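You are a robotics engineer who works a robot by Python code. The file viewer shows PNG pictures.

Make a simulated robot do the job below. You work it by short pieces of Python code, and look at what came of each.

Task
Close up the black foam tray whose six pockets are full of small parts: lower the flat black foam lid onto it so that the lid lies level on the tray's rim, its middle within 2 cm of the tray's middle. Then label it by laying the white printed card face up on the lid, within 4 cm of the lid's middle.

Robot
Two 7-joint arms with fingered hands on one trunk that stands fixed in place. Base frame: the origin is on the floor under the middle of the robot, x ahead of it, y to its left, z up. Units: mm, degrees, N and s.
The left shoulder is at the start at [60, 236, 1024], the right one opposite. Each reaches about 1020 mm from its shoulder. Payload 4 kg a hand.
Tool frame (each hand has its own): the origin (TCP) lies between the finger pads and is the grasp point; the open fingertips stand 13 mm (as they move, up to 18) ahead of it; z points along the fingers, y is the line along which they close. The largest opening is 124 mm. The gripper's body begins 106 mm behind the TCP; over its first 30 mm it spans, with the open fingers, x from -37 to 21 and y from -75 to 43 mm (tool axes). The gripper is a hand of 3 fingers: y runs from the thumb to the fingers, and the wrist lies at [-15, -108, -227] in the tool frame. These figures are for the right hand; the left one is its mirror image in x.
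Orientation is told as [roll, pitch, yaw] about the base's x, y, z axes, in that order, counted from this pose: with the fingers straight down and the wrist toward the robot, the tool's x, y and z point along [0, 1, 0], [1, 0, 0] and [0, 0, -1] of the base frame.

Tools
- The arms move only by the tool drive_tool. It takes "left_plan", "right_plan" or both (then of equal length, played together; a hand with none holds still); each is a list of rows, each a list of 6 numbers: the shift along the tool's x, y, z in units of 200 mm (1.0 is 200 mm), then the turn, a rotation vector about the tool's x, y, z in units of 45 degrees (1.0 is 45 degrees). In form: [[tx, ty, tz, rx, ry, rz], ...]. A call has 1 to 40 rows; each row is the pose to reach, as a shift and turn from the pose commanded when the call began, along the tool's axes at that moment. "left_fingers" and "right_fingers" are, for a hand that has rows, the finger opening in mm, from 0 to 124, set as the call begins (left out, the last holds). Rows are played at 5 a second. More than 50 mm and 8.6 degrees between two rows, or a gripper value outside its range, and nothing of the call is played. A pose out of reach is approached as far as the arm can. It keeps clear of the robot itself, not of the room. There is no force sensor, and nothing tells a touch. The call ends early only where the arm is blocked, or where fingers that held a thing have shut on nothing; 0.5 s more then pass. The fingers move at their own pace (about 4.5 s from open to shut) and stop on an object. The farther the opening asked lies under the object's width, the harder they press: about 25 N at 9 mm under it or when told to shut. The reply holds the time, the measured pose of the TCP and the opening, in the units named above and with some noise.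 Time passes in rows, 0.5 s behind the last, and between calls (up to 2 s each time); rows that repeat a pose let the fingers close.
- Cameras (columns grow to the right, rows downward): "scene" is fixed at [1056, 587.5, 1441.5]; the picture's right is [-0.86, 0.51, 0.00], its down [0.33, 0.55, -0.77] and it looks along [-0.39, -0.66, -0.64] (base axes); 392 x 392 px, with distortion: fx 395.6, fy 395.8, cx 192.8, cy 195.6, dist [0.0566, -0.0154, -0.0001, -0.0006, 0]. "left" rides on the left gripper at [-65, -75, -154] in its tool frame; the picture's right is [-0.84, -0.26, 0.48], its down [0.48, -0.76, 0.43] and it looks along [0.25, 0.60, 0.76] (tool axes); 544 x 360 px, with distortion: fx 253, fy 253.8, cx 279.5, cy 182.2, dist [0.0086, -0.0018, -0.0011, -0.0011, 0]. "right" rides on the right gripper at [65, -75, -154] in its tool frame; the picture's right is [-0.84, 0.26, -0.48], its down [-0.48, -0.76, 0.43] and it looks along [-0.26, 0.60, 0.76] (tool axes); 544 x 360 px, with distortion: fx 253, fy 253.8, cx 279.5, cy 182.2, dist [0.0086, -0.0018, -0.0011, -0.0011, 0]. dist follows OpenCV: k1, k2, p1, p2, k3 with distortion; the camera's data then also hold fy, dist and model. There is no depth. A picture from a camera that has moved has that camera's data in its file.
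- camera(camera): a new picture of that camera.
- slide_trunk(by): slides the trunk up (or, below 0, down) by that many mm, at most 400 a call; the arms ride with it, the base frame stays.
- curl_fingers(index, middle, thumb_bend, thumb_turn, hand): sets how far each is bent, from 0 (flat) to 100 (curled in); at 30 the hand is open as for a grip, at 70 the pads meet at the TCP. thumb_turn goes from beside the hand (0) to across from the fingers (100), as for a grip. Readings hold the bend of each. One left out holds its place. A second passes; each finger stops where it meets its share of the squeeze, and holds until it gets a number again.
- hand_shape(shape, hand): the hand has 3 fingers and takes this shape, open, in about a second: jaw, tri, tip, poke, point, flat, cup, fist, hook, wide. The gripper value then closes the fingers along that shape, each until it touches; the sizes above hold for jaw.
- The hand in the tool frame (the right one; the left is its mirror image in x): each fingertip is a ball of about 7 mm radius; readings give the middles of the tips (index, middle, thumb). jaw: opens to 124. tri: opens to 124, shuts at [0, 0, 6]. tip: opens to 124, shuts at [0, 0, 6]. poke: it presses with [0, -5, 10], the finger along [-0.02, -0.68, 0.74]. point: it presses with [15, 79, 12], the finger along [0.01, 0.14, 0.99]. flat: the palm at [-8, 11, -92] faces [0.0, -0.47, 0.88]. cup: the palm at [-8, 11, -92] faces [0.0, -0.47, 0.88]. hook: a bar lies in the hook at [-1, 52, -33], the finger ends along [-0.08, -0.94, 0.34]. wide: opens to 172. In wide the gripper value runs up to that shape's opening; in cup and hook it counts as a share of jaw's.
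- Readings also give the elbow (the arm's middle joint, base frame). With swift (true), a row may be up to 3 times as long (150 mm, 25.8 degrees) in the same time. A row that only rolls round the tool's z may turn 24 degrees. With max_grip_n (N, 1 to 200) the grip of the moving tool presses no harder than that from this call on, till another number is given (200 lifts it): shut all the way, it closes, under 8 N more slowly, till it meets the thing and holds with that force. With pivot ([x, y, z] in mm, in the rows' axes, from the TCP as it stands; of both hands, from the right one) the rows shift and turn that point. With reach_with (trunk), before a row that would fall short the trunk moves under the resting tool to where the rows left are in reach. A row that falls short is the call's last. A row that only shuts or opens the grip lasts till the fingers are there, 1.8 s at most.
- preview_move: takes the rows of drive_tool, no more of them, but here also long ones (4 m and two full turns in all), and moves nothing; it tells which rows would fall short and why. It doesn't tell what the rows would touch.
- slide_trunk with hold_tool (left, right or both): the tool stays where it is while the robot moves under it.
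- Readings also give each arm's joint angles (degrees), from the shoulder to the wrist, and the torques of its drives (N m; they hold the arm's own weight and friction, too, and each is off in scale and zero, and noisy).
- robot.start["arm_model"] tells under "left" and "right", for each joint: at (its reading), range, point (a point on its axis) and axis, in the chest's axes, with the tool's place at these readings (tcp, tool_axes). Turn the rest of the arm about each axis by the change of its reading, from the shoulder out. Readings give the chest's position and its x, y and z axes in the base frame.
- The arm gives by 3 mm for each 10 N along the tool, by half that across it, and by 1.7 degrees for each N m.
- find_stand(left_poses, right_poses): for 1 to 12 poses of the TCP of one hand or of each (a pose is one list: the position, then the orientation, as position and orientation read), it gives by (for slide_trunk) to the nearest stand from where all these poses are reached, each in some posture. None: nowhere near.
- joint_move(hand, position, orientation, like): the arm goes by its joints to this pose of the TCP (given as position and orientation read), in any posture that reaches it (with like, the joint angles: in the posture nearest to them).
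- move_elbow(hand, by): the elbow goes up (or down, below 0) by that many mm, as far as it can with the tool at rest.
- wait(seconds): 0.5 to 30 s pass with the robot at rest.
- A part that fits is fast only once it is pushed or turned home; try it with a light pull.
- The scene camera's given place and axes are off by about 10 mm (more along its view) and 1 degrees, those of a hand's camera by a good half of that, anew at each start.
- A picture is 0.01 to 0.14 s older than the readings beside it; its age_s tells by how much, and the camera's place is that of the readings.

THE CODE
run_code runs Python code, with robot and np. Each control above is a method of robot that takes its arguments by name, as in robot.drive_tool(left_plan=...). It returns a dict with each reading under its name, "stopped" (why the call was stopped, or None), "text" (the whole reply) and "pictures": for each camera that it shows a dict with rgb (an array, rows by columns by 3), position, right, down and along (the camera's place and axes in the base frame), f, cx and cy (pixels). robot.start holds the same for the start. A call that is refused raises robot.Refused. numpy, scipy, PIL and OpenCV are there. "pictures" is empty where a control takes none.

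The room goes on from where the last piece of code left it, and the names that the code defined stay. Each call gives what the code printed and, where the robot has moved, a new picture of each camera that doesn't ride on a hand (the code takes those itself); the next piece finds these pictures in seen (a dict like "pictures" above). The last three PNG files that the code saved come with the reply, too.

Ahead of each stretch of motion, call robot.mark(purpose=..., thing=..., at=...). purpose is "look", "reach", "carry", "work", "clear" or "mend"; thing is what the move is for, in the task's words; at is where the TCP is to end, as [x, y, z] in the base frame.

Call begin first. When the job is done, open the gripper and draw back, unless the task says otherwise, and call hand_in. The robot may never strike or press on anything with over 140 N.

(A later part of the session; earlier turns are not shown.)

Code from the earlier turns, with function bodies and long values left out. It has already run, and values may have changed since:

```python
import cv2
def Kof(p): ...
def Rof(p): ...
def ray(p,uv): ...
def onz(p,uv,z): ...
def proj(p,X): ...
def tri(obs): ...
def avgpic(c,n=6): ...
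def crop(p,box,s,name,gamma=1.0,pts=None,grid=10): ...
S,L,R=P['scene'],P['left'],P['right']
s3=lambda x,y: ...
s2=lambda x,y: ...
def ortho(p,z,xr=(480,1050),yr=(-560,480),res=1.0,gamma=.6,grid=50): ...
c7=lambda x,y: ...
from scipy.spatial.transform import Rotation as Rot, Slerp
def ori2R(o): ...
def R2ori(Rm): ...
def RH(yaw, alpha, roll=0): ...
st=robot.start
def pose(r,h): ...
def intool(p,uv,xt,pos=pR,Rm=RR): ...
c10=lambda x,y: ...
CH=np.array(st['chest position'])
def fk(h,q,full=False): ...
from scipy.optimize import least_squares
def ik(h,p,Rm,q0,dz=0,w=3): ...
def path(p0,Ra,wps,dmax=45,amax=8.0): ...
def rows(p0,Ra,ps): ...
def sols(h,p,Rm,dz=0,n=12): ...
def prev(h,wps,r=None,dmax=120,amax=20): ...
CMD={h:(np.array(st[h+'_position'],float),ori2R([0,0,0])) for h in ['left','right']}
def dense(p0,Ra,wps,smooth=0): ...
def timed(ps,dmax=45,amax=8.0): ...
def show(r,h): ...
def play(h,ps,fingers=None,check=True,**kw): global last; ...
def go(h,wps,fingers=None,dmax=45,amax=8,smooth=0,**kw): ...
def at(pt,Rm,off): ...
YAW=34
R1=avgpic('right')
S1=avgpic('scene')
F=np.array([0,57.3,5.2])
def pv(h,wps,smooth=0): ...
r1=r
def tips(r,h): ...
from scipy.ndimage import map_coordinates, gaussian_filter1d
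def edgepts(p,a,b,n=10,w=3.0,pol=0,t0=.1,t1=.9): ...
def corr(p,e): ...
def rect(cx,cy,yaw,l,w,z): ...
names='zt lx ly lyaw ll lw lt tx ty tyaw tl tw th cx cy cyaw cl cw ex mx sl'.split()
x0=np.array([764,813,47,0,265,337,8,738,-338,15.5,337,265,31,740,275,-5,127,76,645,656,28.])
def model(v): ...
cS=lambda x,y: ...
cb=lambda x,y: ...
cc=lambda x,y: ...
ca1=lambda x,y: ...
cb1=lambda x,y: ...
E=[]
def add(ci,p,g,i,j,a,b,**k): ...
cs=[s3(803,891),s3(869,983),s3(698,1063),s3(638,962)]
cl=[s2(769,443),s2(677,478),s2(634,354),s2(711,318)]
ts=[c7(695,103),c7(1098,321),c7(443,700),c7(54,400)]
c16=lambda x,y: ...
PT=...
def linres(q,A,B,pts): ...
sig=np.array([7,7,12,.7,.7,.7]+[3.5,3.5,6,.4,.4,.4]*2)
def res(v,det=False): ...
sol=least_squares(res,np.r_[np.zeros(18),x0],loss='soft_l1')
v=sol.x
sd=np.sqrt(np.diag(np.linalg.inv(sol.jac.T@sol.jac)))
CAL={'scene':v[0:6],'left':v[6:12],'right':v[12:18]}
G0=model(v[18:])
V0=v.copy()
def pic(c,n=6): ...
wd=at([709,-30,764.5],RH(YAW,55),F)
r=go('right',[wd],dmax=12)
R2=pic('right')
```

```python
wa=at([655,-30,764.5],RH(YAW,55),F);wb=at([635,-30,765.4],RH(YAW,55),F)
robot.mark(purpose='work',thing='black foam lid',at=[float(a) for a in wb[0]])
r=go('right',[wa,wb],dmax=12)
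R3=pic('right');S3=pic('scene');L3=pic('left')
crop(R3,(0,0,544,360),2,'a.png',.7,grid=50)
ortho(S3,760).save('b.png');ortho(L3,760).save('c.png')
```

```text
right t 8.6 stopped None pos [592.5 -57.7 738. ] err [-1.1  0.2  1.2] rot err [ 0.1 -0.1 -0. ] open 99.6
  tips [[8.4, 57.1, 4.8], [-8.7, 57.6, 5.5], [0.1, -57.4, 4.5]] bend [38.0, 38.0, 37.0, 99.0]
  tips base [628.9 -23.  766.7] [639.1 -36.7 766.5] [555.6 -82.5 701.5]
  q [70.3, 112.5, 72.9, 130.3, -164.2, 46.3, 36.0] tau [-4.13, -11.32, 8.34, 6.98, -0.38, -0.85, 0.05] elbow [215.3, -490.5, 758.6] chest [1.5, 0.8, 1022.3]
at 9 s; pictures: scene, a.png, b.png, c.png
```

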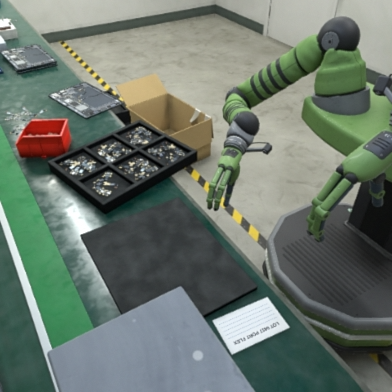

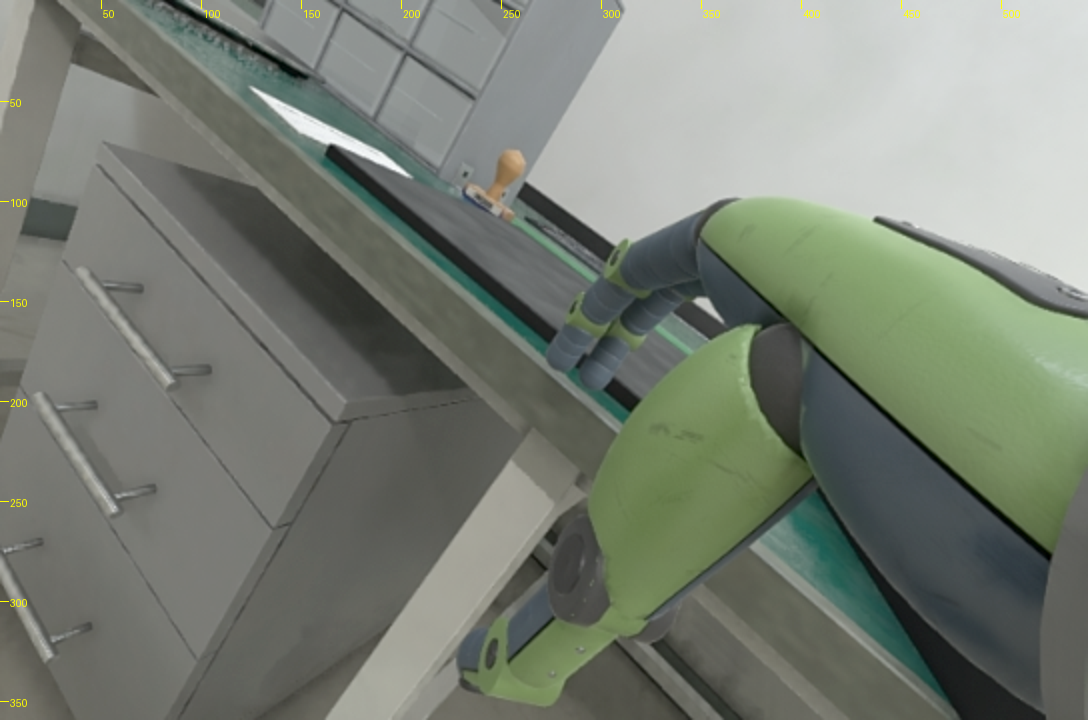

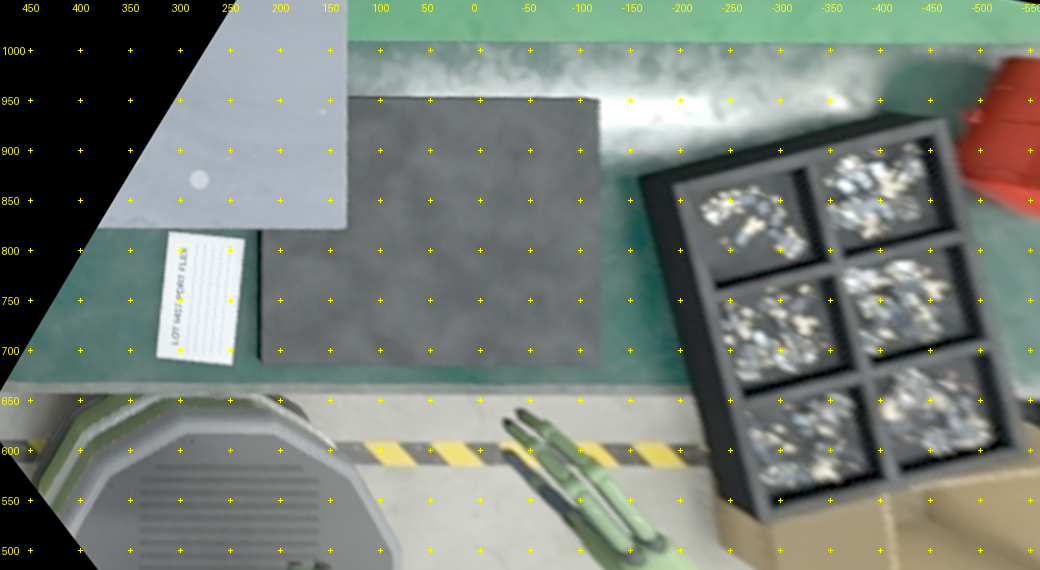

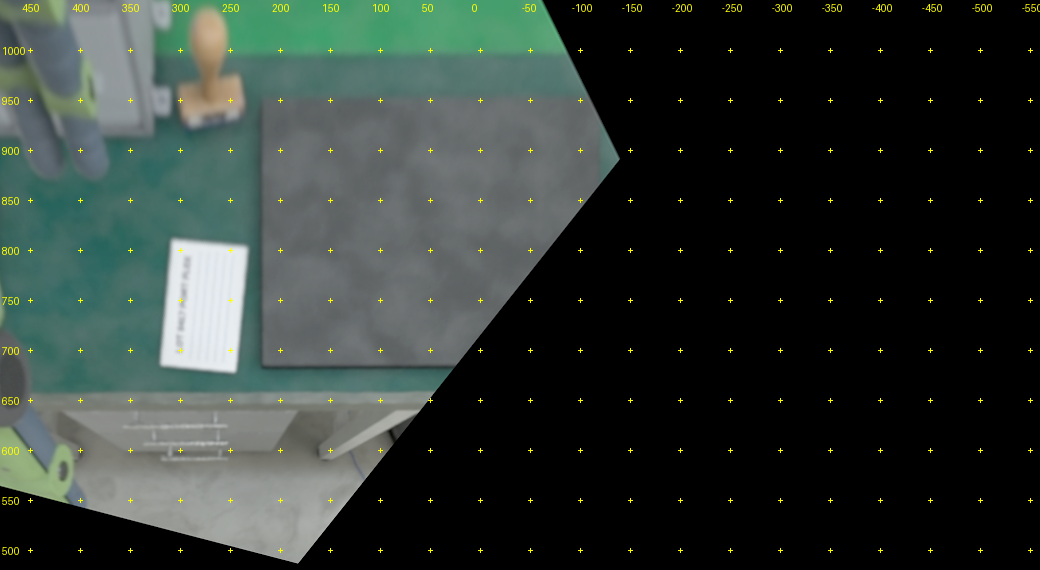

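```python
r3=r
def uncorr(q,e):
    p=dict(q);Rc=Rof(q)@Rot.from_rotvec(np.radians(e[3:])).as_matrix().T
    p['position']=q['position']-Rc@e[:3];p['right'],p['down'],p['along']=Rc.T;return p
R2u=uncorr(R2,CAL['right']);R3u=uncorr(R3,CAL['right'])
def addm(ci,pu,pc,g,i,j,s0,s1,G=G0,**k):
    A,B=G[g][i],G[g][j];a,b=proj(pc,[A+(B-A)*s0,A+(B-A)*s1]);add(ci,pu,g,i,j,a,b,t0=0,t1=1,**k)
n0=len(E)
for pu,pc in[(R2u,R2),(R3u,R3)]:
    addm(2,pu,pc,'lt',0,1,.5,.95);addm(2,pu,pc,'lb',0,1,.5,.95);addm(2,pu,pc,'e',0,1,.45,.9);addm(2,pu,pc,'c',1,2,.15,.85,n=5)
addm(2,R2u,R2,'lt',0,1,.15,.45);addm(2,R2u,R2,'lb',0,1,.15,.45);addm(2,R2u,R2,'e',0,1,.3,.45)
sol=least_squares(res,V0,loss='soft_l1');v=sol.x
sd=np.sqrt(np.diag(np.linalg.inv(sol.jac.T@sol.jac)))
print(v[:18].reshape(3,6).round(2).tolist());print({n:(round(a,1),round(b,1)) for n,a,b in zip(names,v[18:].tolist(),sd[18:].tolist())})
for e,o in list(zip(E,res(v,True)))[n0:]: print(e[0],e[2:5],o*.7)
# finger deflection between the pictures
def shift(a,b,box):
    x0,y0,x1,y1=box;A=a['rgb'].mean(2).astype(float);B=b['rgb'].mean(2).astype(float);yy,xx=np.mgrid[y0:y1,x0:x1]
    f=lambda s:(map_coordinates(B,[yy+s[1],xx+s[0]],order=3)*s[2]+s[3]-A[y0:y1,x0:x1]).ravel()
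    return least_squares(f,[0.01,0.01,1,0],loss='soft_l1').x[:2].round(2).tolist()
for bx in[(286,155,302,170),(305,160,320,174)]: print(shift(R1,R2,bx),shift(R1,R3,bx))
q3=np.array(r3['right_joint angles'])
for yaw in[0,15]:
    Rm=RH(yaw,48);H=np.array([0,30,-10.])
    for p in([970,45,840],[970,45,759],[880,45,759]):
        print(yaw,p,ik('right',at(p,Rm,H)[0],Rm,np.array([35,75,40,70,-20,-40,-70.])))
```

```text
[[-4.81, 11.95, 0.96, 0.03, 0.09, 0.48], [1.32, -0.0, 5.56, 0.11, -0.03, 0.07], [2.81, 0.85, -1.69, 0.09, 0.07, -0.7]]
{'zt': (750.4, 0.3), 'lx': (819.1, 0.6), 'ly': (49.2, 0.7), 'lyaw': (0.1, 0.1), 'll': (268.2, 0.7), 'lw': (337.8, 0.9), 'lt': (9.3, 0.2), 'tx': (740.3, 1.1), 'ty': (-334.5, 1.3), 'tyaw': (14.6, 0.2), 'tl': (338.8, 1.7), 'tw': (260.6, 1.9), 'th': (33.6, 0.3), 'cx': (748.8, 0.9), 'cy': (276.6, 0.9), 'cyaw': (-5.6, 0.5), 'cl': (128.3, 0.8), 'cw': (77.9, 0.7), 'ex': (648.7, 0.5), 'mx': (656.0, 50.0), 'sl': (28.0, 50.0)}
2 ('lt', 0, 1) [0.4 0.1 0.2 0.4 0.3 0.1 0.2 0.1 0.1 2.9]
2 ('lb', 0, 1) [ 0.1  0.2  0.2  0.1 -0.   0.   0.  -0.1 -0.2 -0. ]
2 ('e', 0, 1) [-0.3 -0.3 -0.4 -0.4 -0.5 -0.5 -0.6 -0.6  0.4  0.5]
2 ('c', 1, 2) [-0.7 -0.9 -0.9 -1.  -0.8]
2 ('lt', 0, 1) [-0.3 -0.5 -0.5 -0.4 -0.5 -0.5 -0.6 -0.6 -0.6  2.2]
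2 ('lb', 0, 1) [-0.5 -0.5 -0.5 -0.5 -0.6 -0.5 -0.6 -0.6 -0.6 -0.6]
2 ('e', 0, 1) [-1.   3.1  3.1 -1.2  2.8  3.   2.8 -1.1 -1.1 -0.9]
2 ('c', 1, 2) [-0.3 -0.4 -0.4 -0.4 -0.3]
2 ('lt', 0, 1) [ 0.4  1.4  0.5 -0.  -0.1  0.   0.3  0.1  0.8  0.8]
2 ('lb', 0, 1) [2.7 0.5 0.4 0.3 0.4 0.4 0.4 0.2 0.2 0.2]
2 ('e', 0, 1) [-0.1 -0.2 -0.1 -0.2 -0.1 -0.2 -0.2 -0.2 -0.2 -0.3]
[-0.05, -0.16] [-0.03, 0.21]
[0.25, -0.3] [0.03, 0.03]
0 [970, 45, 840] (array([-17.8,  80.3,  -0.4,  53.3,  35.8, -38. , -45.5]), np.float64(0.003134373065012297))
0 [970, 45, 759] (array([-15.4,  90. ,  -0.1,  45.4,  31.3, -38.7, -42. ]), np.float64(0.010400165474128526))
0 [880, 45, 759] (array([-20.1,  79. ,  -3.8,  74.3,  27.7, -53.9, -29.3]), np.float64(0.002242020758837108))
15 [970, 45, 840] (array([-12.6,  77. ,  -0. ,  57. ,   4.5, -28.5, -23.4]), np.float64(0.0018972406211227532))
15 [970, 45, 759] (array([-10.3,  86.4,   0. ,  49.7,  -0.1, -30.6, -20. ]), np.float64(0.006177174658066067))
15 [880, 45, 759] (array([-11.9,  75.7,  -0.2,  77.6,   2. , -47.8, -20.8]), np.float64(0.0014066636011225014))
at 9 s; pictures: none, as the robot has not moved
```

```python
CAL={'scene':v[0:6],'left':v[6:12],'right':v[12:18]};G0=model(v[18:]);V0=v.copy()
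def jsim(h,qa,qb,pts,n=10):
    for t in np.linspace(0,1,n+1):
        p,Rm,J,_=fk(h,qa+(qb-qa)*t,True)
        print(round(t,1),*[p+CH+Rm@np.array(x) for x in pts],'wrist',J[5]+CH,'elb',J[3]+CH)
Rm=RH(5,50)
for tgt in([930,35,870],[800,0,900]):
    qb,e=ik('right',at(tgt,Rm,H)[0],Rm,np.array([35,75,40,70,-20,-40,-70.]),w=0.0);print(qb,e)
    jsim('right',q3,qb,[[0,57,5],[0,-57,5]])
```

```text
[  9.1  81.4  50.5  70.5  14.9 -49.7 -79.1] 6.800739933690144e-12
0.0 [633.1 -29.6 769.1] [555.9 -81.9 703.5] wrist [ 419.2 -191.7  863.9] elb [ 218.8 -488.8  758.7]
0.1 [602.1  43.2 742.6] [537.6 -27.9 681.2] wrist [ 446.7 -170.7  848.1] elb [ 255.9 -484.5  780.1]
0.2 [579.4  94.9 737.3] [526.6  16.1 674. ] wrist [ 473.6 -150.7  834.8] elb [ 291.8 -475.5  803.6]
0.3 [577.6 130.7 747.6] [530.9  52.7 678.8] wrist [ 500.6 -132.1  825.2] elb [ 325.7 -462.1  829. ]
0.4 [602.2 154.9 766.1] [555.   83.1 691.1] wrist [ 528.1 -114.6  820.3] elb [ 357.  -444.6  856.3]
0.5 [651.6 168.3 786.4] [599.4 105.9 706.5] wrist [556.4 -97.7 821.5] elb [ 384.9 -423.3  885.3]
0.6 [719.2 169.1 804.9] [660.1 117.5 722.2] wrist [585.1 -80.7 829.7] elb [ 408.9 -398.7  915.7]
0.7 [795.  155.1 821.5] [728.8 114.7 737.9] wrist [613.8 -63.2 845.9] elb [ 428.6 -371.2  947.2]
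0.8 [867.4 125.6 837.9] [794.6  96.2 755.3] wrist [641.4 -44.3 870.8] elb [ 443.4 -341.6  979.7]
0.9 [925.4  84.1 855.9] [845.8  65.3 776.5] wrist [666.5 -23.7 904.7] elb [ 453.  -310.5 1012.8]
1.0 [960.2  37.6 875.9] [873.2  30.  802.6] wrist [687.5  -1.3 947.6] elb [ 457.3 -278.5 1046.2]
[ 18.6  68.9  51.5 103.7  15.2 -67.  -72.2] 3.8974646035655194e-13
0.0 [633.1 -29.6 769.1] [555.9 -81.9 703.5] wrist [ 419.2 -191.7  863.9] elb [ 218.8 -488.8  758.7]
0.1 [583.9  48.1 768.9] [523.9 -22.8 702.7] wrist [ 432.3 -174.6  861. ] elb [ 251.9 -492.9  785.7]
0.2 [541.4  99.7 787.8] [496.5  23.6 715.8] wrist [ 445.6 -158.5  859.9] elb [ 284.3 -492.4  815.2]
0.3 [520.6 131.6 820. ] [483.2  59.7 739.8] wrist [ 459.2 -143.2  861.2] elb [ 315.1 -487.5  846.9]
0.4 [528.3 150.5 856.6] [490.3  88.1 769.1] wrist [ 473.4 -128.6  865.3] elb [ 343.6 -478.5  880.6]
0.5 [563.9 159.6 888.4] [519.5 108.6 796.6] wrist [ 488.2 -114.4  872.9] elb [ 368.9 -465.7  916. ]
0.6 [620.5 158.1 909.4] [567.4 118.6 816.6] wrist [ 503.3 -100.   884.4] elb [ 390.5 -449.5  952.8]
0.7 [687.5 142.9 917.8] [625.5 113.7 826.7] wrist [518.3 -85.3 900.3] elb [ 407.9 -430.5  990.6]
0.8 [752.5 111.1 916.2] [682.3  90.3 828.8] wrist [532.9 -69.9 921. ] elb [ 420.5 -409.3 1029.1]
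0.9 [803.4  62.9 910.2] [725.1  48.9 828.4] wrist [546.2 -53.6 946.7] elb [ 428.  -386.6 1067.8]
1.0 [830.2   2.6 905.9] [743.2  -5.  832.6] wrist [557.5 -36.3 977.6] elb [ 430.4 -363.1 1106.3]
at 9 s; pictures: none, as the robot has not moved
```

```python
robot.mark(purpose='mend',thing='black foam lid',at=[950.,40.,735.])
r=robot.hand_shape(shape='hook',hand='right');show(r,'right')
H=np.mean(r['right_fingertips'][:2],0);print(H)
R4=pic('right');S4=pic('scene')
crop(R4,(0,0,544,360),2,'a.png',.7,grid=50);crop(S4,(180,100,290,230),8,'b.png',.8)
```

```text
right t 10.2 stopped None pos [592.  -58.  738.3] err [-1.6 -0.1  1.5] rot err [ 0.1 -0.2 -0. ] open 39.8
  tips [[7.1, 40.6, -15.1], [-10.7, 46.6, -4.7], [57.8, 70.6, -47.9]] bend [54.0, 47.0, 100.0, 13.0]
  tips base [608.5 -38.3 773.9] [627.4 -47.  768.8] [585.    7.2 817.8]
  q [70.4, 112.4, 73.0, 130.4, -164.1, 46.4, 36.0] tau [-4.43, -11.94, 8.29, 6.3, -0.36, -0.94, 0.04] elbow [215.3, -490.5, 758.6] chest [1.5, 0.8, 1022.3]
[-1.8 43.6 -9.9]
at 10 s; pictures: scene, a.png, b.png
```

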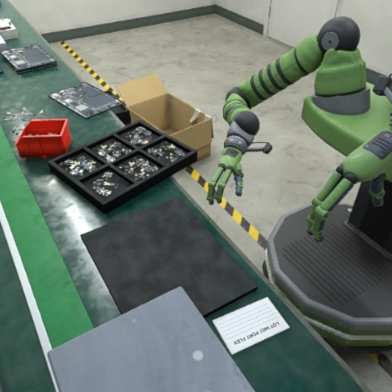

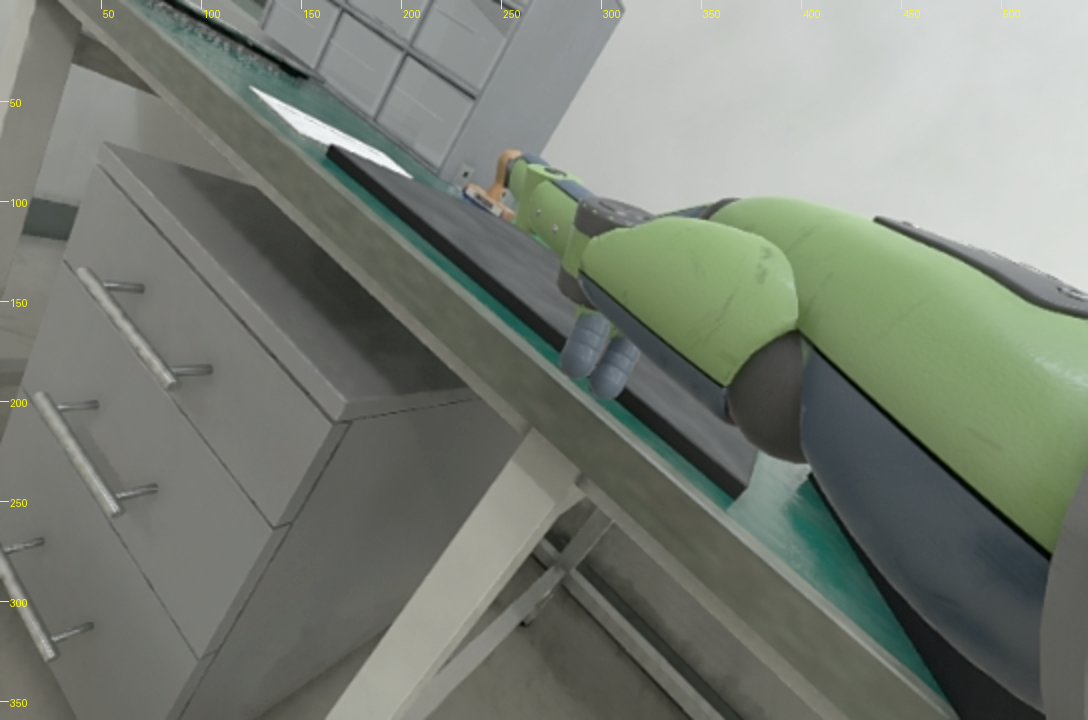

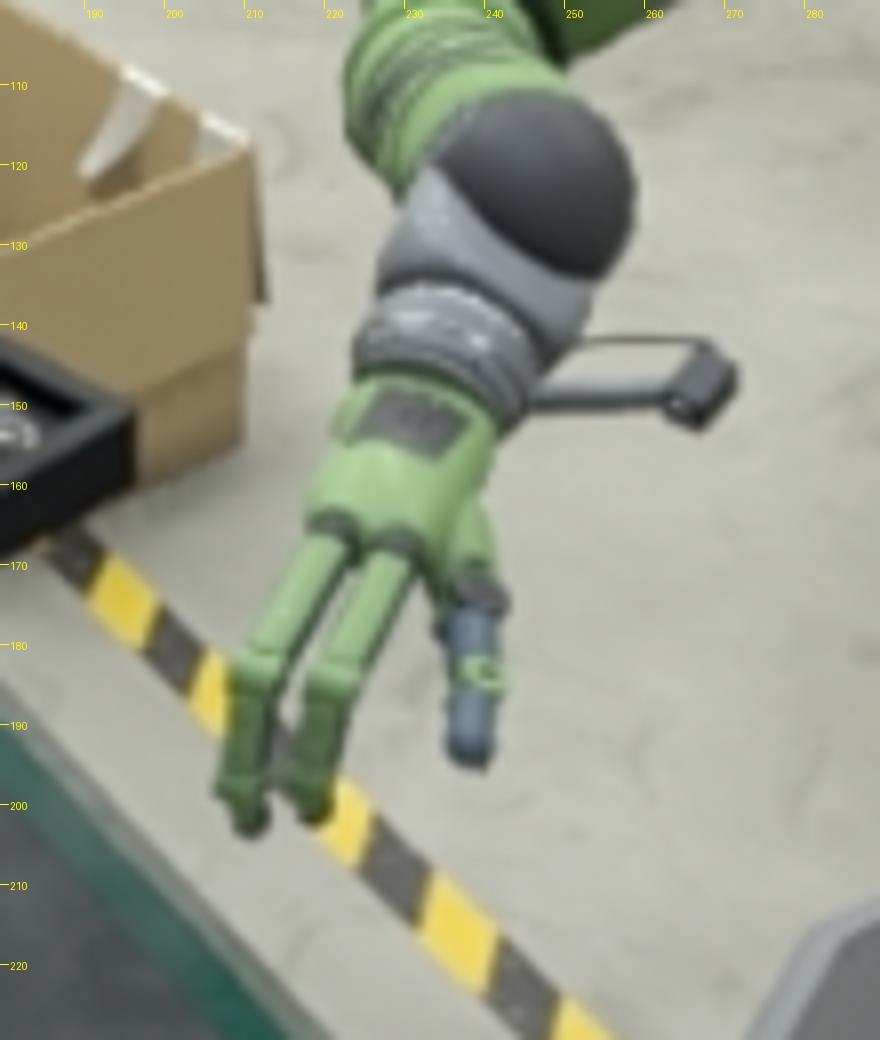

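```python
HI=np.array(r['right_fingertips'][0]);HM=np.array(r['right_fingertips'][1]);HT=np.array(r['right_fingertips'][2])
def RB(yaw,al,bank): return Rot.from_euler('z',yaw,degrees=True).as_matrix()@Rot.from_euler('x',bank,degrees=True).as_matrix()@RH(0,al)
def pvrows(h,ps):
    t=robot.preview_move(**{h+'_plan':rows(*CMD[h],ps)})['text'];return t.split('\n')[0][:170]
for yaw,al in[(45,58),(34,58),(20,58),(0,58),(-20,58),(20,68),(34,68)]:
    Rm=RB(yaw,al,-15)
    p1=timed(dense(*CMD['right'],[at([645,-20,825],RB((2*34+yaw)/3,al,-5),HI),at([965,50,825],Rm,HI),at([970,50,761],Rm,HI)],10))
    p2=path(*p1[-1],[at([885,50,761],Rm,HI),at([890,50,830],Rm,HI),at([620,-20,850],RH(34,45),HI),([570,-65,757],RH(34,5)),([625,-30,757],RH(34,5)),([625,-30,840],RH(34,0)),([620,-215,840],RH(-41,0)),([620,-215,790],RH(-41,0))],100,15)
    print(yaw,al,Rm@(HM-HI),(Rm@([65,-75,-154]-HI))[2],len(p1),len(p2),pvrows('right',p1+p2))
```

```text
45 58 [20.7 -5.7 -0.8] 39.62320020997518 12 16 right hand would fall short: row 18, 19, 20, 21, 22, 23, 24, 25, 26, 27, 28 (row 18: joint 2, 5 at its end (1 is at the shoulder); short by 25.0 mm and 14.0 degrees; anot
34 58 [19.2 -9.5 -0.8] 39.62320020997518 12 16 right hand would fall short: row 18, 19, 20, 21, 22, 23, 24, 25, 26, 27, 28 (row 18: joint 2, 5 at its end (1 is at the shoulder); short by 25.0 mm and 14.0 degrees; anot
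20 58 [ 16.3 -13.9  -0.8] 39.62320020997517 12 16 right hand would fall short: row 13, 15, 16, 17, 18, 19, 20, 21, 22, 23, 24, 25, 26, 27, 28 (row 13: joint 5 at its end (1 is at the shoulder); short by 53.0 mm and 0.0 d
0 58 [ 10.6 -18.7  -0.8] 39.62320020997518 12 16 right hand would fall short: row 2, 3, 4, 5, 6, 7, 8, 9, 10, 11, 12, 13, 16, 17, 18, 19, 20, 21, 22, 23, 24, 25, 26, 27, 28 (row 2: joint 2, 5 at its end (1 is at the sho
-20 58 [  3.6 -21.2  -0.8] 39.62320020997517 12 17 right hand would fall short: row 2, 3, 4, 5, 6, 7, 8, 9, 10, 11, 12, 13, 17, 18, 19, 20, 21, 22, 23, 24, 25, 26, 27, 28, 29 (row 2: joint 2, 5 at its end (1 is at the sho
20 68 [ 15.4 -14.7  -2.5] 67.58298730583243 12 16 right hand would fall short: row 16, 18, 19, 20, 21, 22, 23, 24, 25, 26, 27, 28 (row 16: joint 5 at its end (1 is at the shoulder); short by 42.0 mm and 5.0 degrees; anot
34 68 [ 18.5 -10.6  -2.5] 67.58298730583243 12 16 right hand would fall short: row 18, 19, 20, 21, 22, 23, 24, 25, 26, 27, 28 (row 18: joint 2, 5 at its end (1 is at the shoulder); short by 25.0 mm and 14.0 degrees; anot
at 10 s; pictures: scene
```

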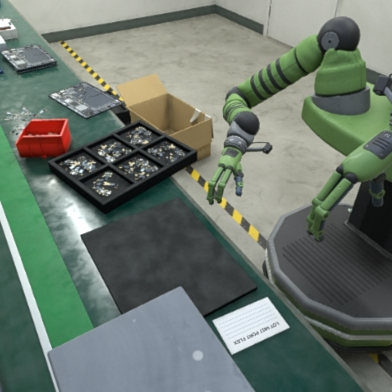

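```python
Rk=RB(42,60,-17);print(Rk@(HM-HI),Rk@(HT-HI),Rk@([65,-75,-154]-HI))
p1=timed(dense(*CMD['right'],[at([645,-22,822],RB(37,59,-5),HI),at([955,49,815],Rk,HI),at([968,50,772],Rk,HI)],9))+[at([968,50,764],Rk,HI),at([968,50,760.8],Rk,HI)]
for p,Rm in p1: print(p+Rm@HI,p+Rm@HM)
print(pvrows('right',p1+path(*p1[-1],[at([882,50,760.8],Rk,HI)],15)))
robot.mark(purpose='reach',thing='black foam lid',at=[float(a) for a in p1[-1][0]])
r=play('right',p1)
S5=pic('scene');L5=pic('left');R5=pic('right')
crop(S5,(60,200,180,320),8,'a.png',.8);crop(L5,(360,0,544,120),6,'b.png',.7);crop(R5,(0,0,544,360),2,'c.png',.7,grid=50)
```

```text
[20.3 -7.  -0.5] [-33.8  51.9  26.7] [-175.3  -58.7   42.8]
[621.9 -32.8 789.2] [641.  -41.3 784.4]
[650.4 -21.4 817.5] [669.8 -29.7 813.3]
[691.5 -11.3 821.1] [711.  -19.4 817.4]
[733.1  -1.7 820.2] [752.8  -9.7 817. ]
[774.7   7.8 819.3] [794.5   0.  816.6]
[816.3  17.4 818.4] [836.2   9.7 816.2]
[857.9  26.9 817.4] [877.9  19.4 815.7]
[899.4  36.4 816.4] [919.6  29.1 815.2]
[940.9  45.7 813.1] [961.1  38.6 812.3]
[962.6  49.5 788.4] [982.9  42.5 787.9]
[968.  50. 772.] [988.3  43.  771.5]
[968.  50. 764.] [988.3  43.  763.5]
[968.   50.  760.8] [988.3  43.  760.3]
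every row is in reach
right t 14.2 stopped None pos [957.8  17.9 731.7] err [-0.8 -1.3  0.7] rot err [-0.  -0.1  0.1] open 39.8
  tips [[6.9, 39.1, -17.1], [-10.6, 41.5, -9.1], [57.8, 70.6, -47.9]] bend [57.0, 51.0, 100.0, 13.0]
  tips base [965.5  47.2 762.5] [982.3  37.5 762.2] [933.5 100.6 788.2]
  q [13.2, 100.0, 75.2, 39.8, -89.4, 14.8, -32.9] tau [-9.19, -28.48, 7.48, 2.69, 0.12, -1.13, 0.11] elbow [447.8, -258.5, 931.4] chest [2.5, 0.6, 1022.5]
at 14 s; pictures: scene, a.png, b.png, c.png
```

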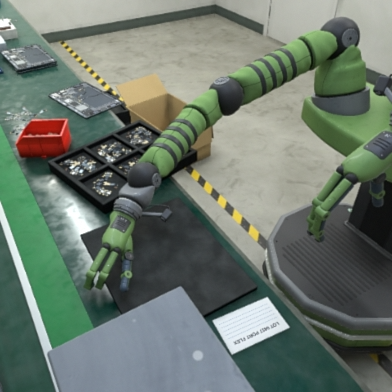

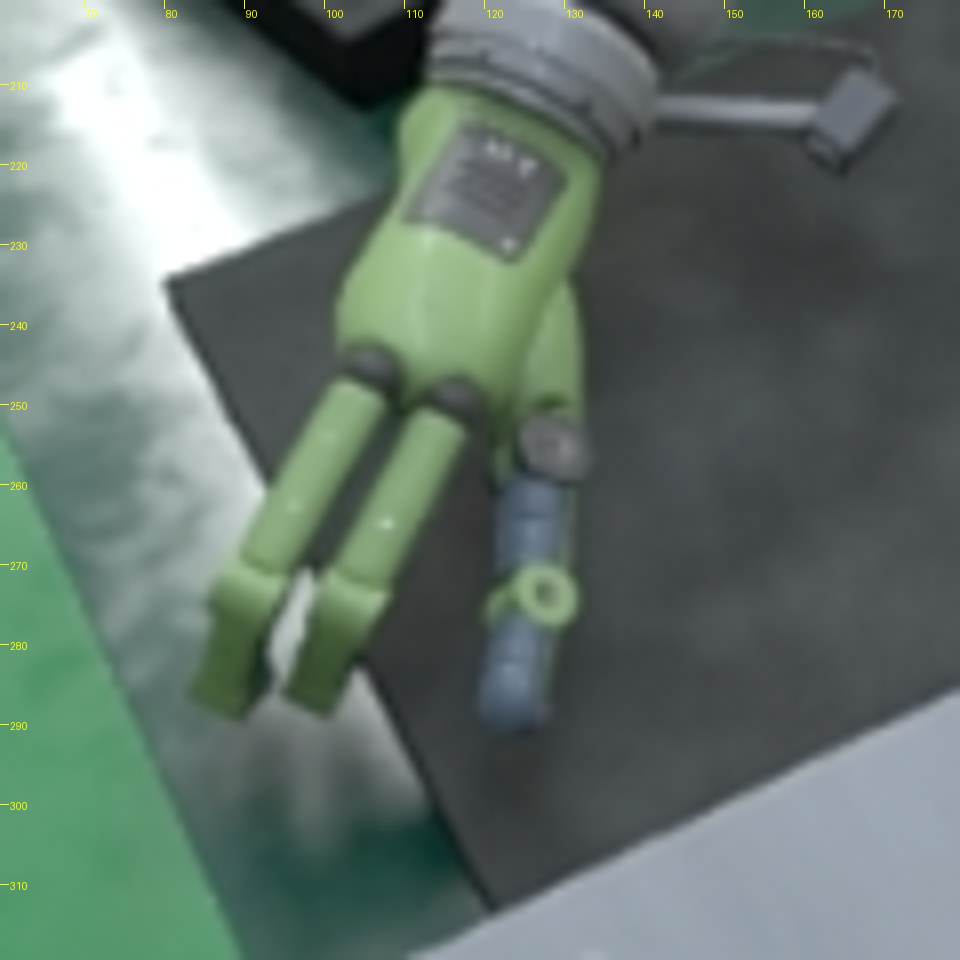

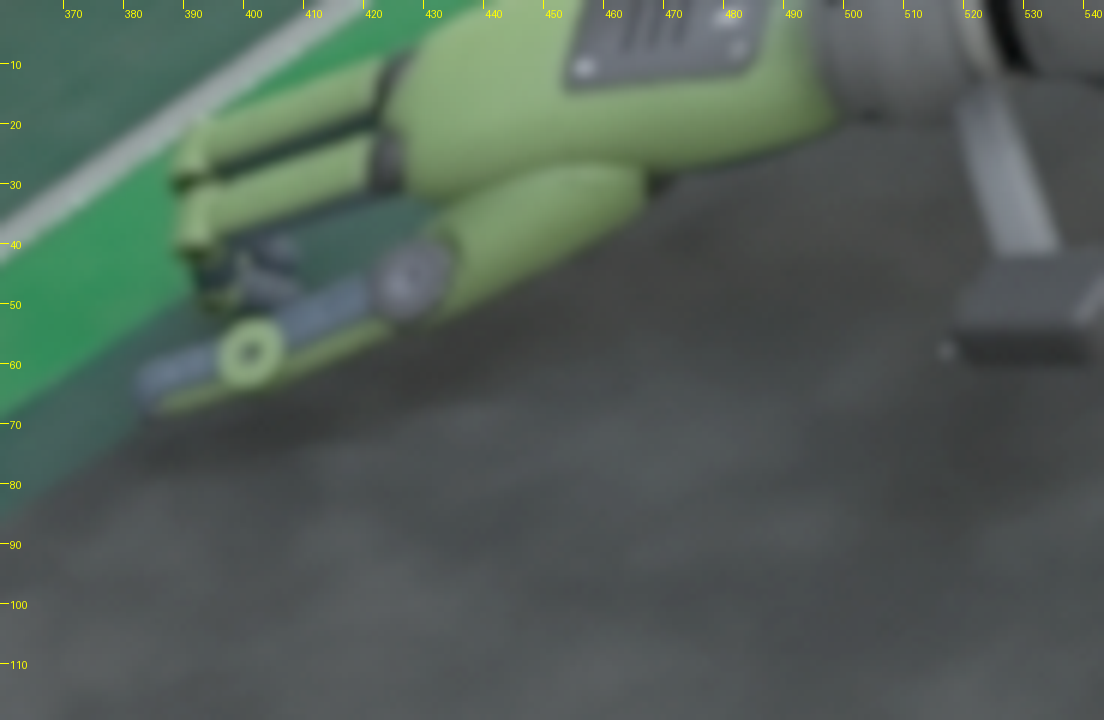

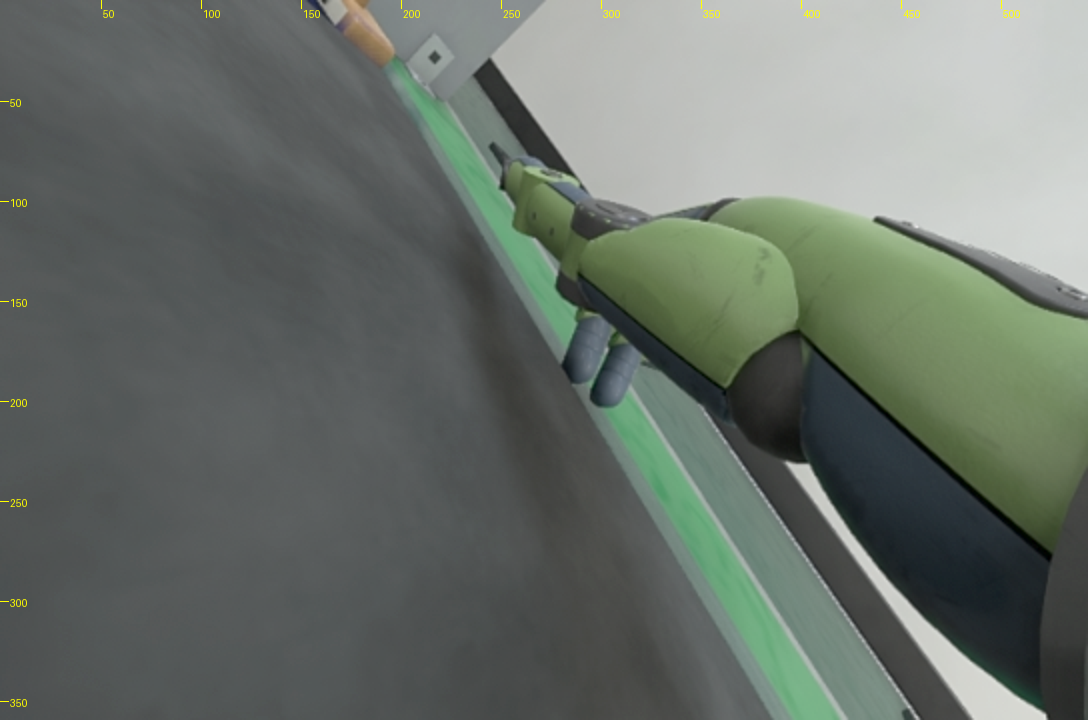

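```python
r5=r
print(proj(R5,tips(r5,'right')));print(onz(R5,s2(563,380),759.8),onz(R5,s2(776,718),759.8),onz(R5,s2(415,120),759.8))
HI=np.array(r['right_fingertips'][0]);HM=np.array(r['right_fingertips'][1])
wa=at([963,50,758.8],Rk,HI);wb=at([882,50,758.8],Rk,HI)
ps=[wa]+timed(dense(*wa,[wb]),15)
robot.mark(purpose='work',thing='black foam lid',at=[float(a) for a in wb[0]])
r=play('right',ps)
S6=pic('scene');L6=pic('left');R6=pic('right')
ortho(S6,760).save('a.png');ortho(L6,760).save('b.png');crop(R6,(230,130,350,230),8,'c.png',.7,pts=proj(R6,tips(r,'right')))
```

```text
[[289.9 183.9]
 [303.4 196.8]
 [263.1  92.1]]
[947.9  41.4 759.8] [959.7 -73.8 759.8] [954.7 183.6 759.8]
right t 17.0 stopped None pos [872.3  20.3 728.8] err [-2.  -0.4  0.8] rot err [ 0.  -0.1  0.2] open 39.8
  tips [[6.9, 39.1, -17.1], [-10.6, 41.5, -9.1], [57.8, 70.6, -47.9]] bend [57.0, 51.0, 100.0, 13.0]
  tips base [880.   49.6 759.6] [896.8  39.9 759.3] [848.2 103.  785.3]
  q [28.2, 101.2, 77.2, 71.4, -140.5, 24.2, 13.8] tau [-9.01, -23.02, 10.57, 3.65, -0.07, -1.01, 0.04] elbow [420.5, -347.3, 887.5] chest [2.4, 0.5, 1022.4]
at 17 s; pictures: scene, a.png, b.png, c.png
```

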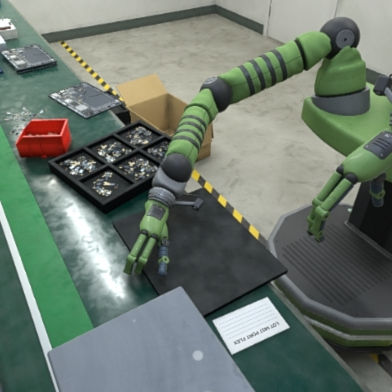

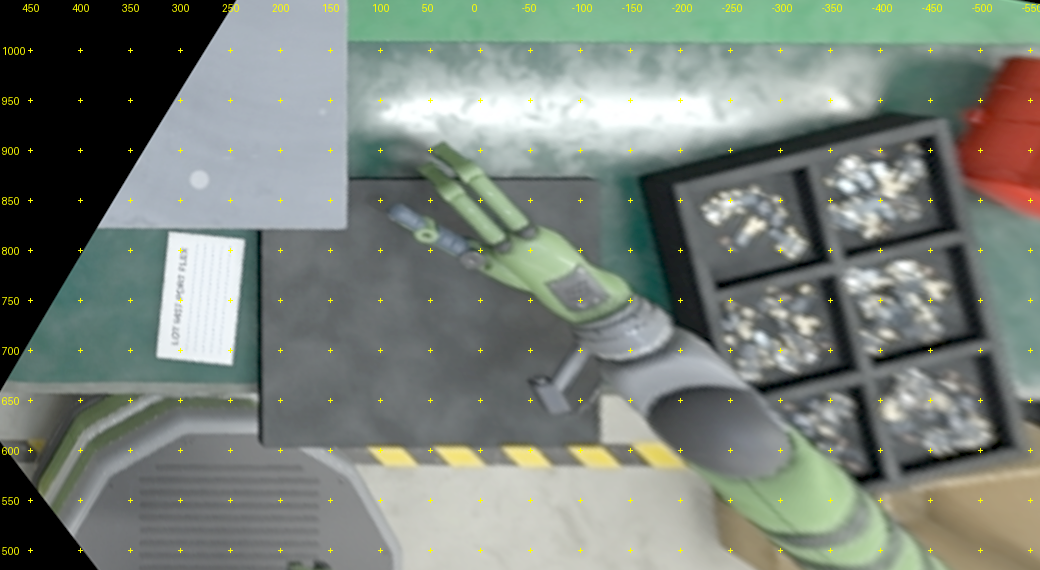

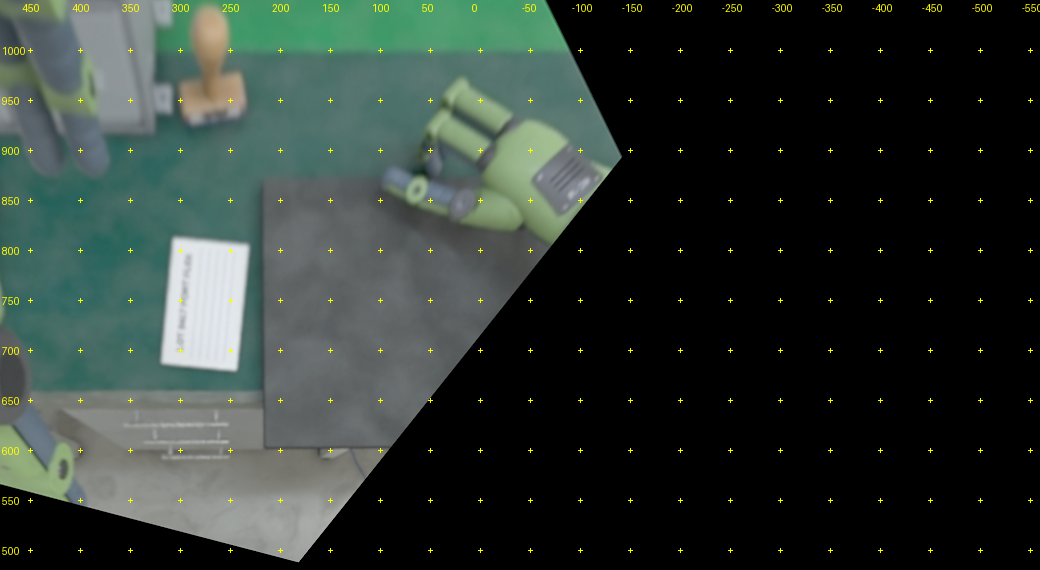

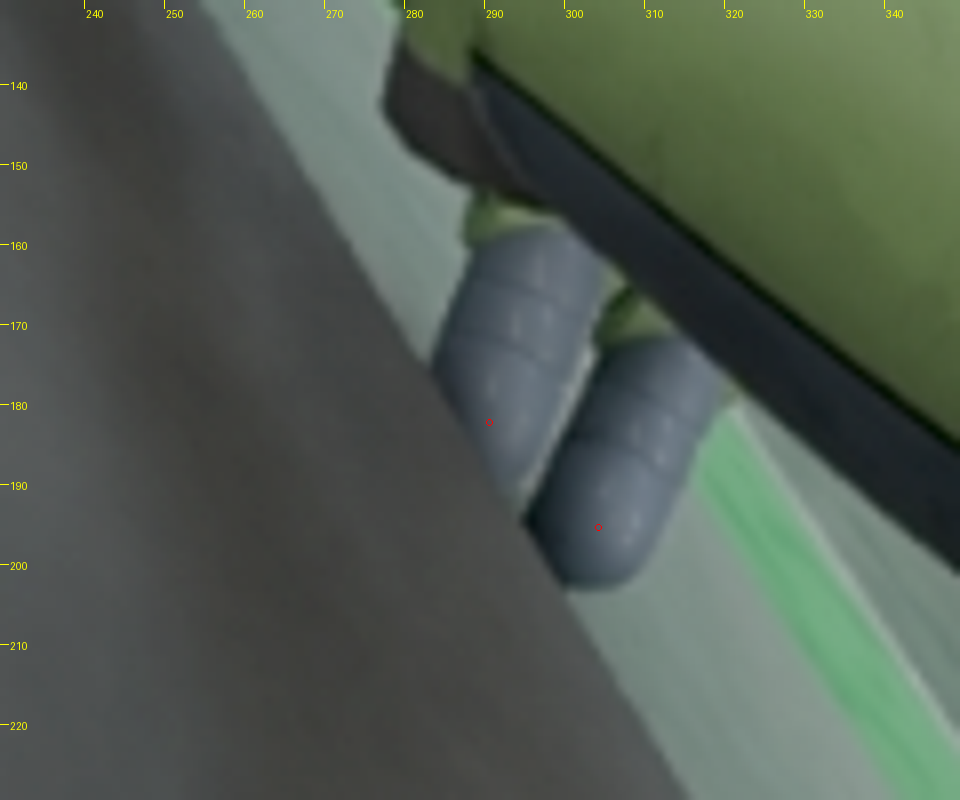

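```python
r6=r;q6=np.array(r6['right_joint angles'])
YAW=34;dirh=np.array([np.cos(np.radians(YAW)),np.sin(np.radians(YAW)),0])
GP=np.array([621,-30,755.])  # pinch point on the lid
pre=at(GP-45*dirh,RH(YAW,5),[0,0,6])
rest=[at(GP,RH(YAW,5),[0,0,6]),([620,-33,840],RH(34,0)),([620,-215,840],RH(-41,0)),([620,-215,790],RH(-41,0))]
for j6 in[0,-25]:
    qq=q6.copy();qq[5]=j6;p,Rm=fk('right',qq);z=Rm[:,2];print(j6,p+CH,np.degrees(np.arctan2(z[1],z[0])),np.degrees(np.arcsin(-z[2])))
good=[]
for yaw in[34,45,55,65]:
  for al in[15,30,40]:
    for xx in[780,860]:
      p1=timed(dense(*CMD['right'],[at([886,50,780],Rk,HI),([xx,20,820],RH(yaw,al)),([600,-45,810],RH((yaw+2*YAW)/3,12)),pre],10))
      t=pvrows('right',p1+path(*p1[-1],rest,100,15));print(yaw,al,xx,len(p1),t[:60])
```

```text
0 [864.7  82.4 816.6] 35.57558955114386 36.22151356817581
-25 [823.6 117.  910.5] 49.151044008715566 14.663312412659266
34 15 780 13 right hand would fall short: row 5, 6, 7, 8, 9, 10, 11, 12, 
34 15 860 15 right hand would fall short: row 5, 6, 7, 8, 9, 10, 11 (row 
34 30 780 12 right hand would fall short: row 5, 6, 7, 8, 9, 10, 11, 12, 
34 30 860 13 right hand would fall short: row 5, 6, 7, 8, 9, 10, 11, 12, 
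34 40 780 11 right hand would fall short: row 5, 6, 7, 8, 9, 10, 11, 12, 
34 40 860 12 right hand would fall short: row 6, 7, 8, 9, 10, 11, 12, 13,
45 15 780 13 every row is in reach
45 15 860 15 every row is in reach
45 30 780 12 right hand would fall short: row 7, 8, 9, 10, 11, 12, 13, 14
45 30 860 13 every row is in reach
45 40 780 11 right hand would fall short: row 7, 8, 9, 10, 11, 12, 13, 14
45 40 860 12 right hand would fall short: row 8, 9, 10, 11, 12, 13, 14, 1
55 15 780 14 every row is in reach
55 15 860 15 every row is in reach
55 30 780 12 every row is in reach
55 30 860 14 every row is in reach
55 40 780 11 every row is in reach
55 40 860 13 every row is in reach
65 15 780 14 every row is in reach
65 15 860 16 every row is in reach
65 30 780 13 every row is in reach
65 30 860 14 every row is in reach
65 40 780 12 every row is in reach
65 40 860 14 every row is in reach
at 17 s; pictures: scene
```

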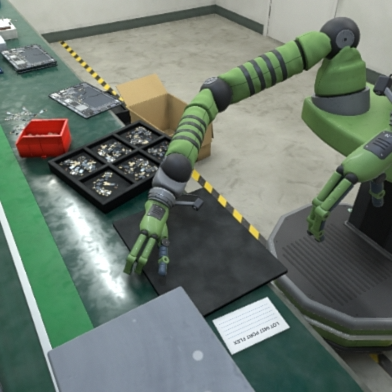

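```python
def boxd(X,b):
    cx,cy,yaw,l,w,z0,z1=b;c,s=np.cos(np.radians(yaw)),np.sin(np.radians(yaw));d=np.array(X)-[cx,cy,(z0+z1)/2]
    q=np.abs([c*d[0]+s*d[1],-s*d[0]+c*d[1],d[2]])-[l/2,w/2,(z1-z0)/2]
    return np.linalg.norm(np.maximum(q,0))+min(q.max(),0)
OBS={'bench':(1049,0,0,800,3000,718,750.5),'tray':(740.3,-334.3,14.6,339,262,750,784),'lid':(739,49,0,268,338,750,760)}
def spheres(h,w):
    m=1 if h=='right' else -1;t=w/124
    return {'wrist':([-15*m,-108,-227],55),'flange':([0,-65,-170],42),'cam':([65*m,-85,-165],32),'palm':([0,-20,-120],30),
      'thMCP':([5*m,-30-13*t,-58],16),'thIP':([0,-21-38*t,-16-6*t],12),'th':([0,-8-61*t,7-5*t],7.5),'ix':([8.5*m,7+62*t,5],7),'mi':([-8.5*m,7+62*t,5],7)}
def clear(h,ps,w,obs=None,verbose=True):
    out={}
    for k,(c,rad) in spheres(h,w).items():
        out[k]=min((round(float(boxd(p+Rm@np.array(c,float),b)-rad)),n,i) for i,(p,Rm) in enumerate(ps) for n,b in (obs or OBS).items())
    if verbose: print(out)
    return out
for yaw,al,xx in[(52,28,800),(55,30,780),(55,25,760)]:
    pa=timed(dense(*CMD['right'],[at([886,50,782],Rk,HI),([xx,25,880],RH(yaw,al))],6))
    pb=timed(dense(*pa[-1],[([560,-55,850],RH(38,12)),pre],10))
    print(len(pa),len(pb),pvrows('right',pa+pb+path(*pb[-1],rest,100,15)))
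    clear('right',pa,0);clear('right',pb,124);clear('right',pb,50)
```

```text
7 9 every row is in reach
{'wrist': (58, 'tray', 6), 'flange': (55, 'lid', 0), 'cam': (32, 'lid', 0), 'palm': (48, 'lid', 0), 'thMCP': (4, 'lid', 0), 'thIP': (-13, 'lid', 0), 'th': (-19, 'bench', 0), 'ix': (-12, 'bench', 0), 'mi': (-7, 'bench', 0)}
{'wrist': (27, 'tray', 2), 'flange': (73, 'lid', 2), 'cam': (76, 'lid', 1), 'palm': (96, 'lid', 3), 'thMCP': (63, 'lid', 3), 'thIP': (38, 'lid', 4), 'th': (22, 'lid', 4), 'ix': (60, 'lid', 8), 'mi': (58, 'lid', 8)}
{'wrist': (27, 'tray', 2), 'flange': (73, 'lid', 2), 'cam': (76, 'lid', 1), 'palm': (96, 'lid', 3), 'thMCP': (67, 'lid', 7), 'thIP': (37, 'lid', 7), 'th': (23, 'lid', 7), 'ix': (29, 'lid', 8), 'mi': (24, 'lid', 8)}
7 9 every row is in reach
{'wrist': (66, 'tray', 6), 'flange': (55, 'lid', 0), 'cam': (32, 'lid', 0), 'palm': (48, 'lid', 0), 'thMCP': (4, 'lid', 0), 'thIP': (-13, 'lid', 0), 'th': (-19, 'bench', 0), 'ix': (-12, 'bench', 0), 'mi': (-7, 'bench', 0)}
{'wrist': (29, 'tray', 2), 'flange': (80, 'lid', 2), 'cam': (85, 'lid', 1), 'palm': (97, 'lid', 8), 'thMCP': (65, 'lid', 3), 'thIP': (41, 'lid', 3), 'th': (24, 'lid', 4), 'ix': (60, 'lid', 8), 'mi': (58, 'lid', 8)}
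{'wrist': (29, 'tray', 2), 'flange': (80, 'lid', 2), 'cam': (85, 'lid', 1), 'palm': (97, 'lid', 8), 'thMCP': (67, 'lid', 7), 'thIP': (37, 'lid', 7), 'th': (23, 'lid', 7), 'ix': (29, 'lid', 8), 'mi': (24, 'lid', 8)}
7 8 every row is in reach
{'wrist': (46, 'tray', 6), 'flange': (56, 'lid', 0), 'cam': (34, 'lid', 0), 'palm': (49, 'lid', 0), 'thMCP': (6, 'lid', 0), 'thIP': (-15, 'lid', 0), 'th': (-17, 'bench', 0), 'ix': (-10, 'bench', 0), 'mi': (-5, 'bench', 0)}
{'wrist': (26, 'tray', 2), 'flange': (73, 'lid', 1), 'cam': (77, 'lid', 0), 'palm': (97, 'lid', 2), 'thMCP': (66, 'lid', 2), 'thIP': (38, 'lid', 3), 'th': (24, 'lid', 3), 'ix': (60, 'lid', 7), 'mi': (58, 'lid', 7)}
{'wrist': (26, 'tray', 2), 'flange': (73, 'lid', 1), 'cam': (77, 'lid', 0), 'palm': (97, 'lid', 2), 'thMCP': (67, 'lid', 6), 'thIP': (37, 'lid', 6), 'th': (23, 'lid', 6), 'ix': (29, 'lid', 7), 'mi': (24, 'lid', 7)}
at 17 s; pictures: scene
```

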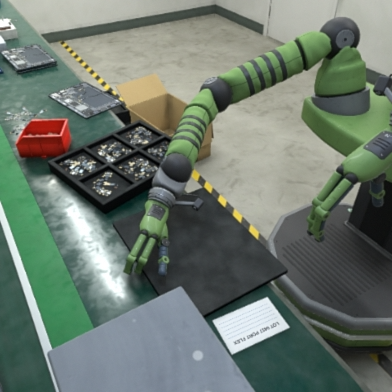

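```python
pa=timed(dense(*CMD['right'],[at([886,50,782],Rk,HI),([780,25,888],RH(55,30))],6))
print([ (p+Rm@HI).round() for p,Rm in pa[:3]])
robot.mark(purpose='reach',thing='black foam lid',at=[616.,-33.,755.])
r=play('right',pa)
if r and not r['stopped']:
    r=robot.hand_shape(shape='jaw',hand='right');show(r,'right')
    pb=timed(dense(*CMD['right'],[([555,-55,860],RH(38,12)),pre],10))
    print(pvrows('right',pb+path(*pb[-1],rest,45,8)));clear('right',pb,124);clear('right',pb,50)
```

```text
[array([883.,  50., 780.]), array([864.,  47., 813.]), array([843.,  45., 842.])]
right t 19.0 stopped None pos [779.1  23.6 889. ] err [-0.9 -1.4  1. ] rot err [ 0.1 -0.1 -0.1] open 39.8
  tips [[6.9, 39.1, -17.1], [-10.6, 41.5, -9.1], [57.8, 70.6, -47.9]] bend [57.0, 51.0, 100.0, 13.0]
  tips base [776.2  31.5 931.4] [795.2  28.1 929.5] [728.2  52.  974. ]
  q [40.7, 87.4, 70.1, 90.3, -117.8, -12.1, 17.2] tau [-8.02, -22.18, 11.97, 1.41, 0.01, -1.11, 0.08] elbow [385.6, -455.4, 946.4] chest [2.2, 0.2, 1022.5]
right t 19.9 stopped None pos [779.1  23.8 888.7] err [-0.9 -1.2  0.7] rot err [ 0.1 -0.  -0.1] open 119.6
  tips [[8.6, 67.6, 4.8], [-9.3, 68.3, 5.1], [6.6, -65.2, 4.3]] bend [31.0, 30.0, 32.0, 95.0]
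  tips base [793.8  60.  944.8] [808.8  50.2 945.2] [757.2   3.8 830.1]
  q [40.7, 87.4, 70.0, 90.2, -117.9, -12.2, 17.3] tau [-7.68, -22.88, 12.42, 2.12, 0.14, -0.96, 0.02] elbow [386.5, -453.9, 950.7] chest [2.2, 0.2, 1022.4]
every row is in reach
{'wrist': (36, 'tray', 2), 'flange': (89, 'lid', 2), 'cam': (93, 'lid', 1), 'palm': (97, 'lid', 8), 'thMCP': (69, 'lid', 7), 'thIP': (49, 'lid', 3), 'th': (35, 'lid', 4), 'ix': (60, 'lid', 8), 'mi': (58, 'lid', 8)}
{'wrist': (36, 'tray', 2), 'flange': (89, 'lid', 2), 'cam': (93, 'lid', 1), 'palm': (97, 'lid', 8), 'thMCP': (67, 'lid', 8), 'thIP': (38, 'lid', 7), 'th': (23, 'lid', 7), 'ix': (29, 'lid', 8), 'mi': (24, 'lid', 8)}
at 20 s; pictures: scene
```

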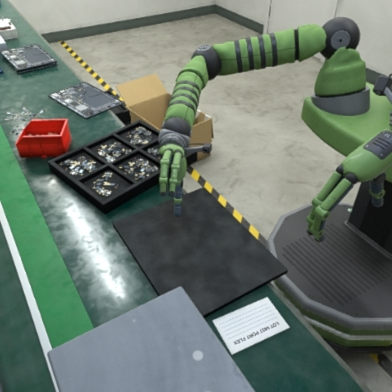

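```python
Rg=RH(YAW,4);TP=np.array([0,0,6.])
pre=at(GP-48*dirh,Rg,TP);grip=at(GP,Rg,TP)
pb=timed(dense(*CMD['right'],[([555,-55,860],RH(38,12)),pre],10))+timed(dense(*pre,[grip]),18)
clear('right',pb,45)
robot.mark(purpose='reach',thing='black foam lid',at=[float(a) for a in grip[0]])
r=play('right',pb,fingers=36)
S7=pic('scene');L7=pic('left');R7=pic('right')
crop(S7,(130,110,330,290),6,'a.png',.8);crop(R7,(0,0,544,360),2,'c.png',.7,grid=50)
```

```text
{'wrist': (36, 'tray', 2), 'flange': (89, 'lid', 2), 'cam': (93, 'lid', 1), 'palm': (60, 'lid', 12), 'thMCP': (33, 'lid', 12), 'thIP': (17, 'lid', 12), 'th': (18, 'lid', 10), 'ix': (17, 'lid', 11), 'mi': (17, 'lid', 10)}
right t 23.7 stopped None pos [613.4 -32.4 756.6] err [-2.6  0.9  1.2] rot err [ 0.2 -0.1 -0.1] open 36.5
  tips [[8.3, 24.3, 6.3], [-9.3, 25.0, 4.0], [0.1, -26.6, 7.8]] bend [59.0, 58.0, 58.0, 100.0]
  tips base [615.4 -21.  780.4] [623.4 -36.8 781.3] [618.2 -29.1 729.5]
  q [53.9, 98.5, 39.5, 108.0, -92.3, -68.6, -39.8] tau [-5.52, -15.42, 9.51, 5.15, -0.44, -0.71, 0.01] elbow [309.3, -484.2, 841.1] chest [1.3, 0.5, 1023.0]
at 24 s; pictures: scene, a.png, c.png
```

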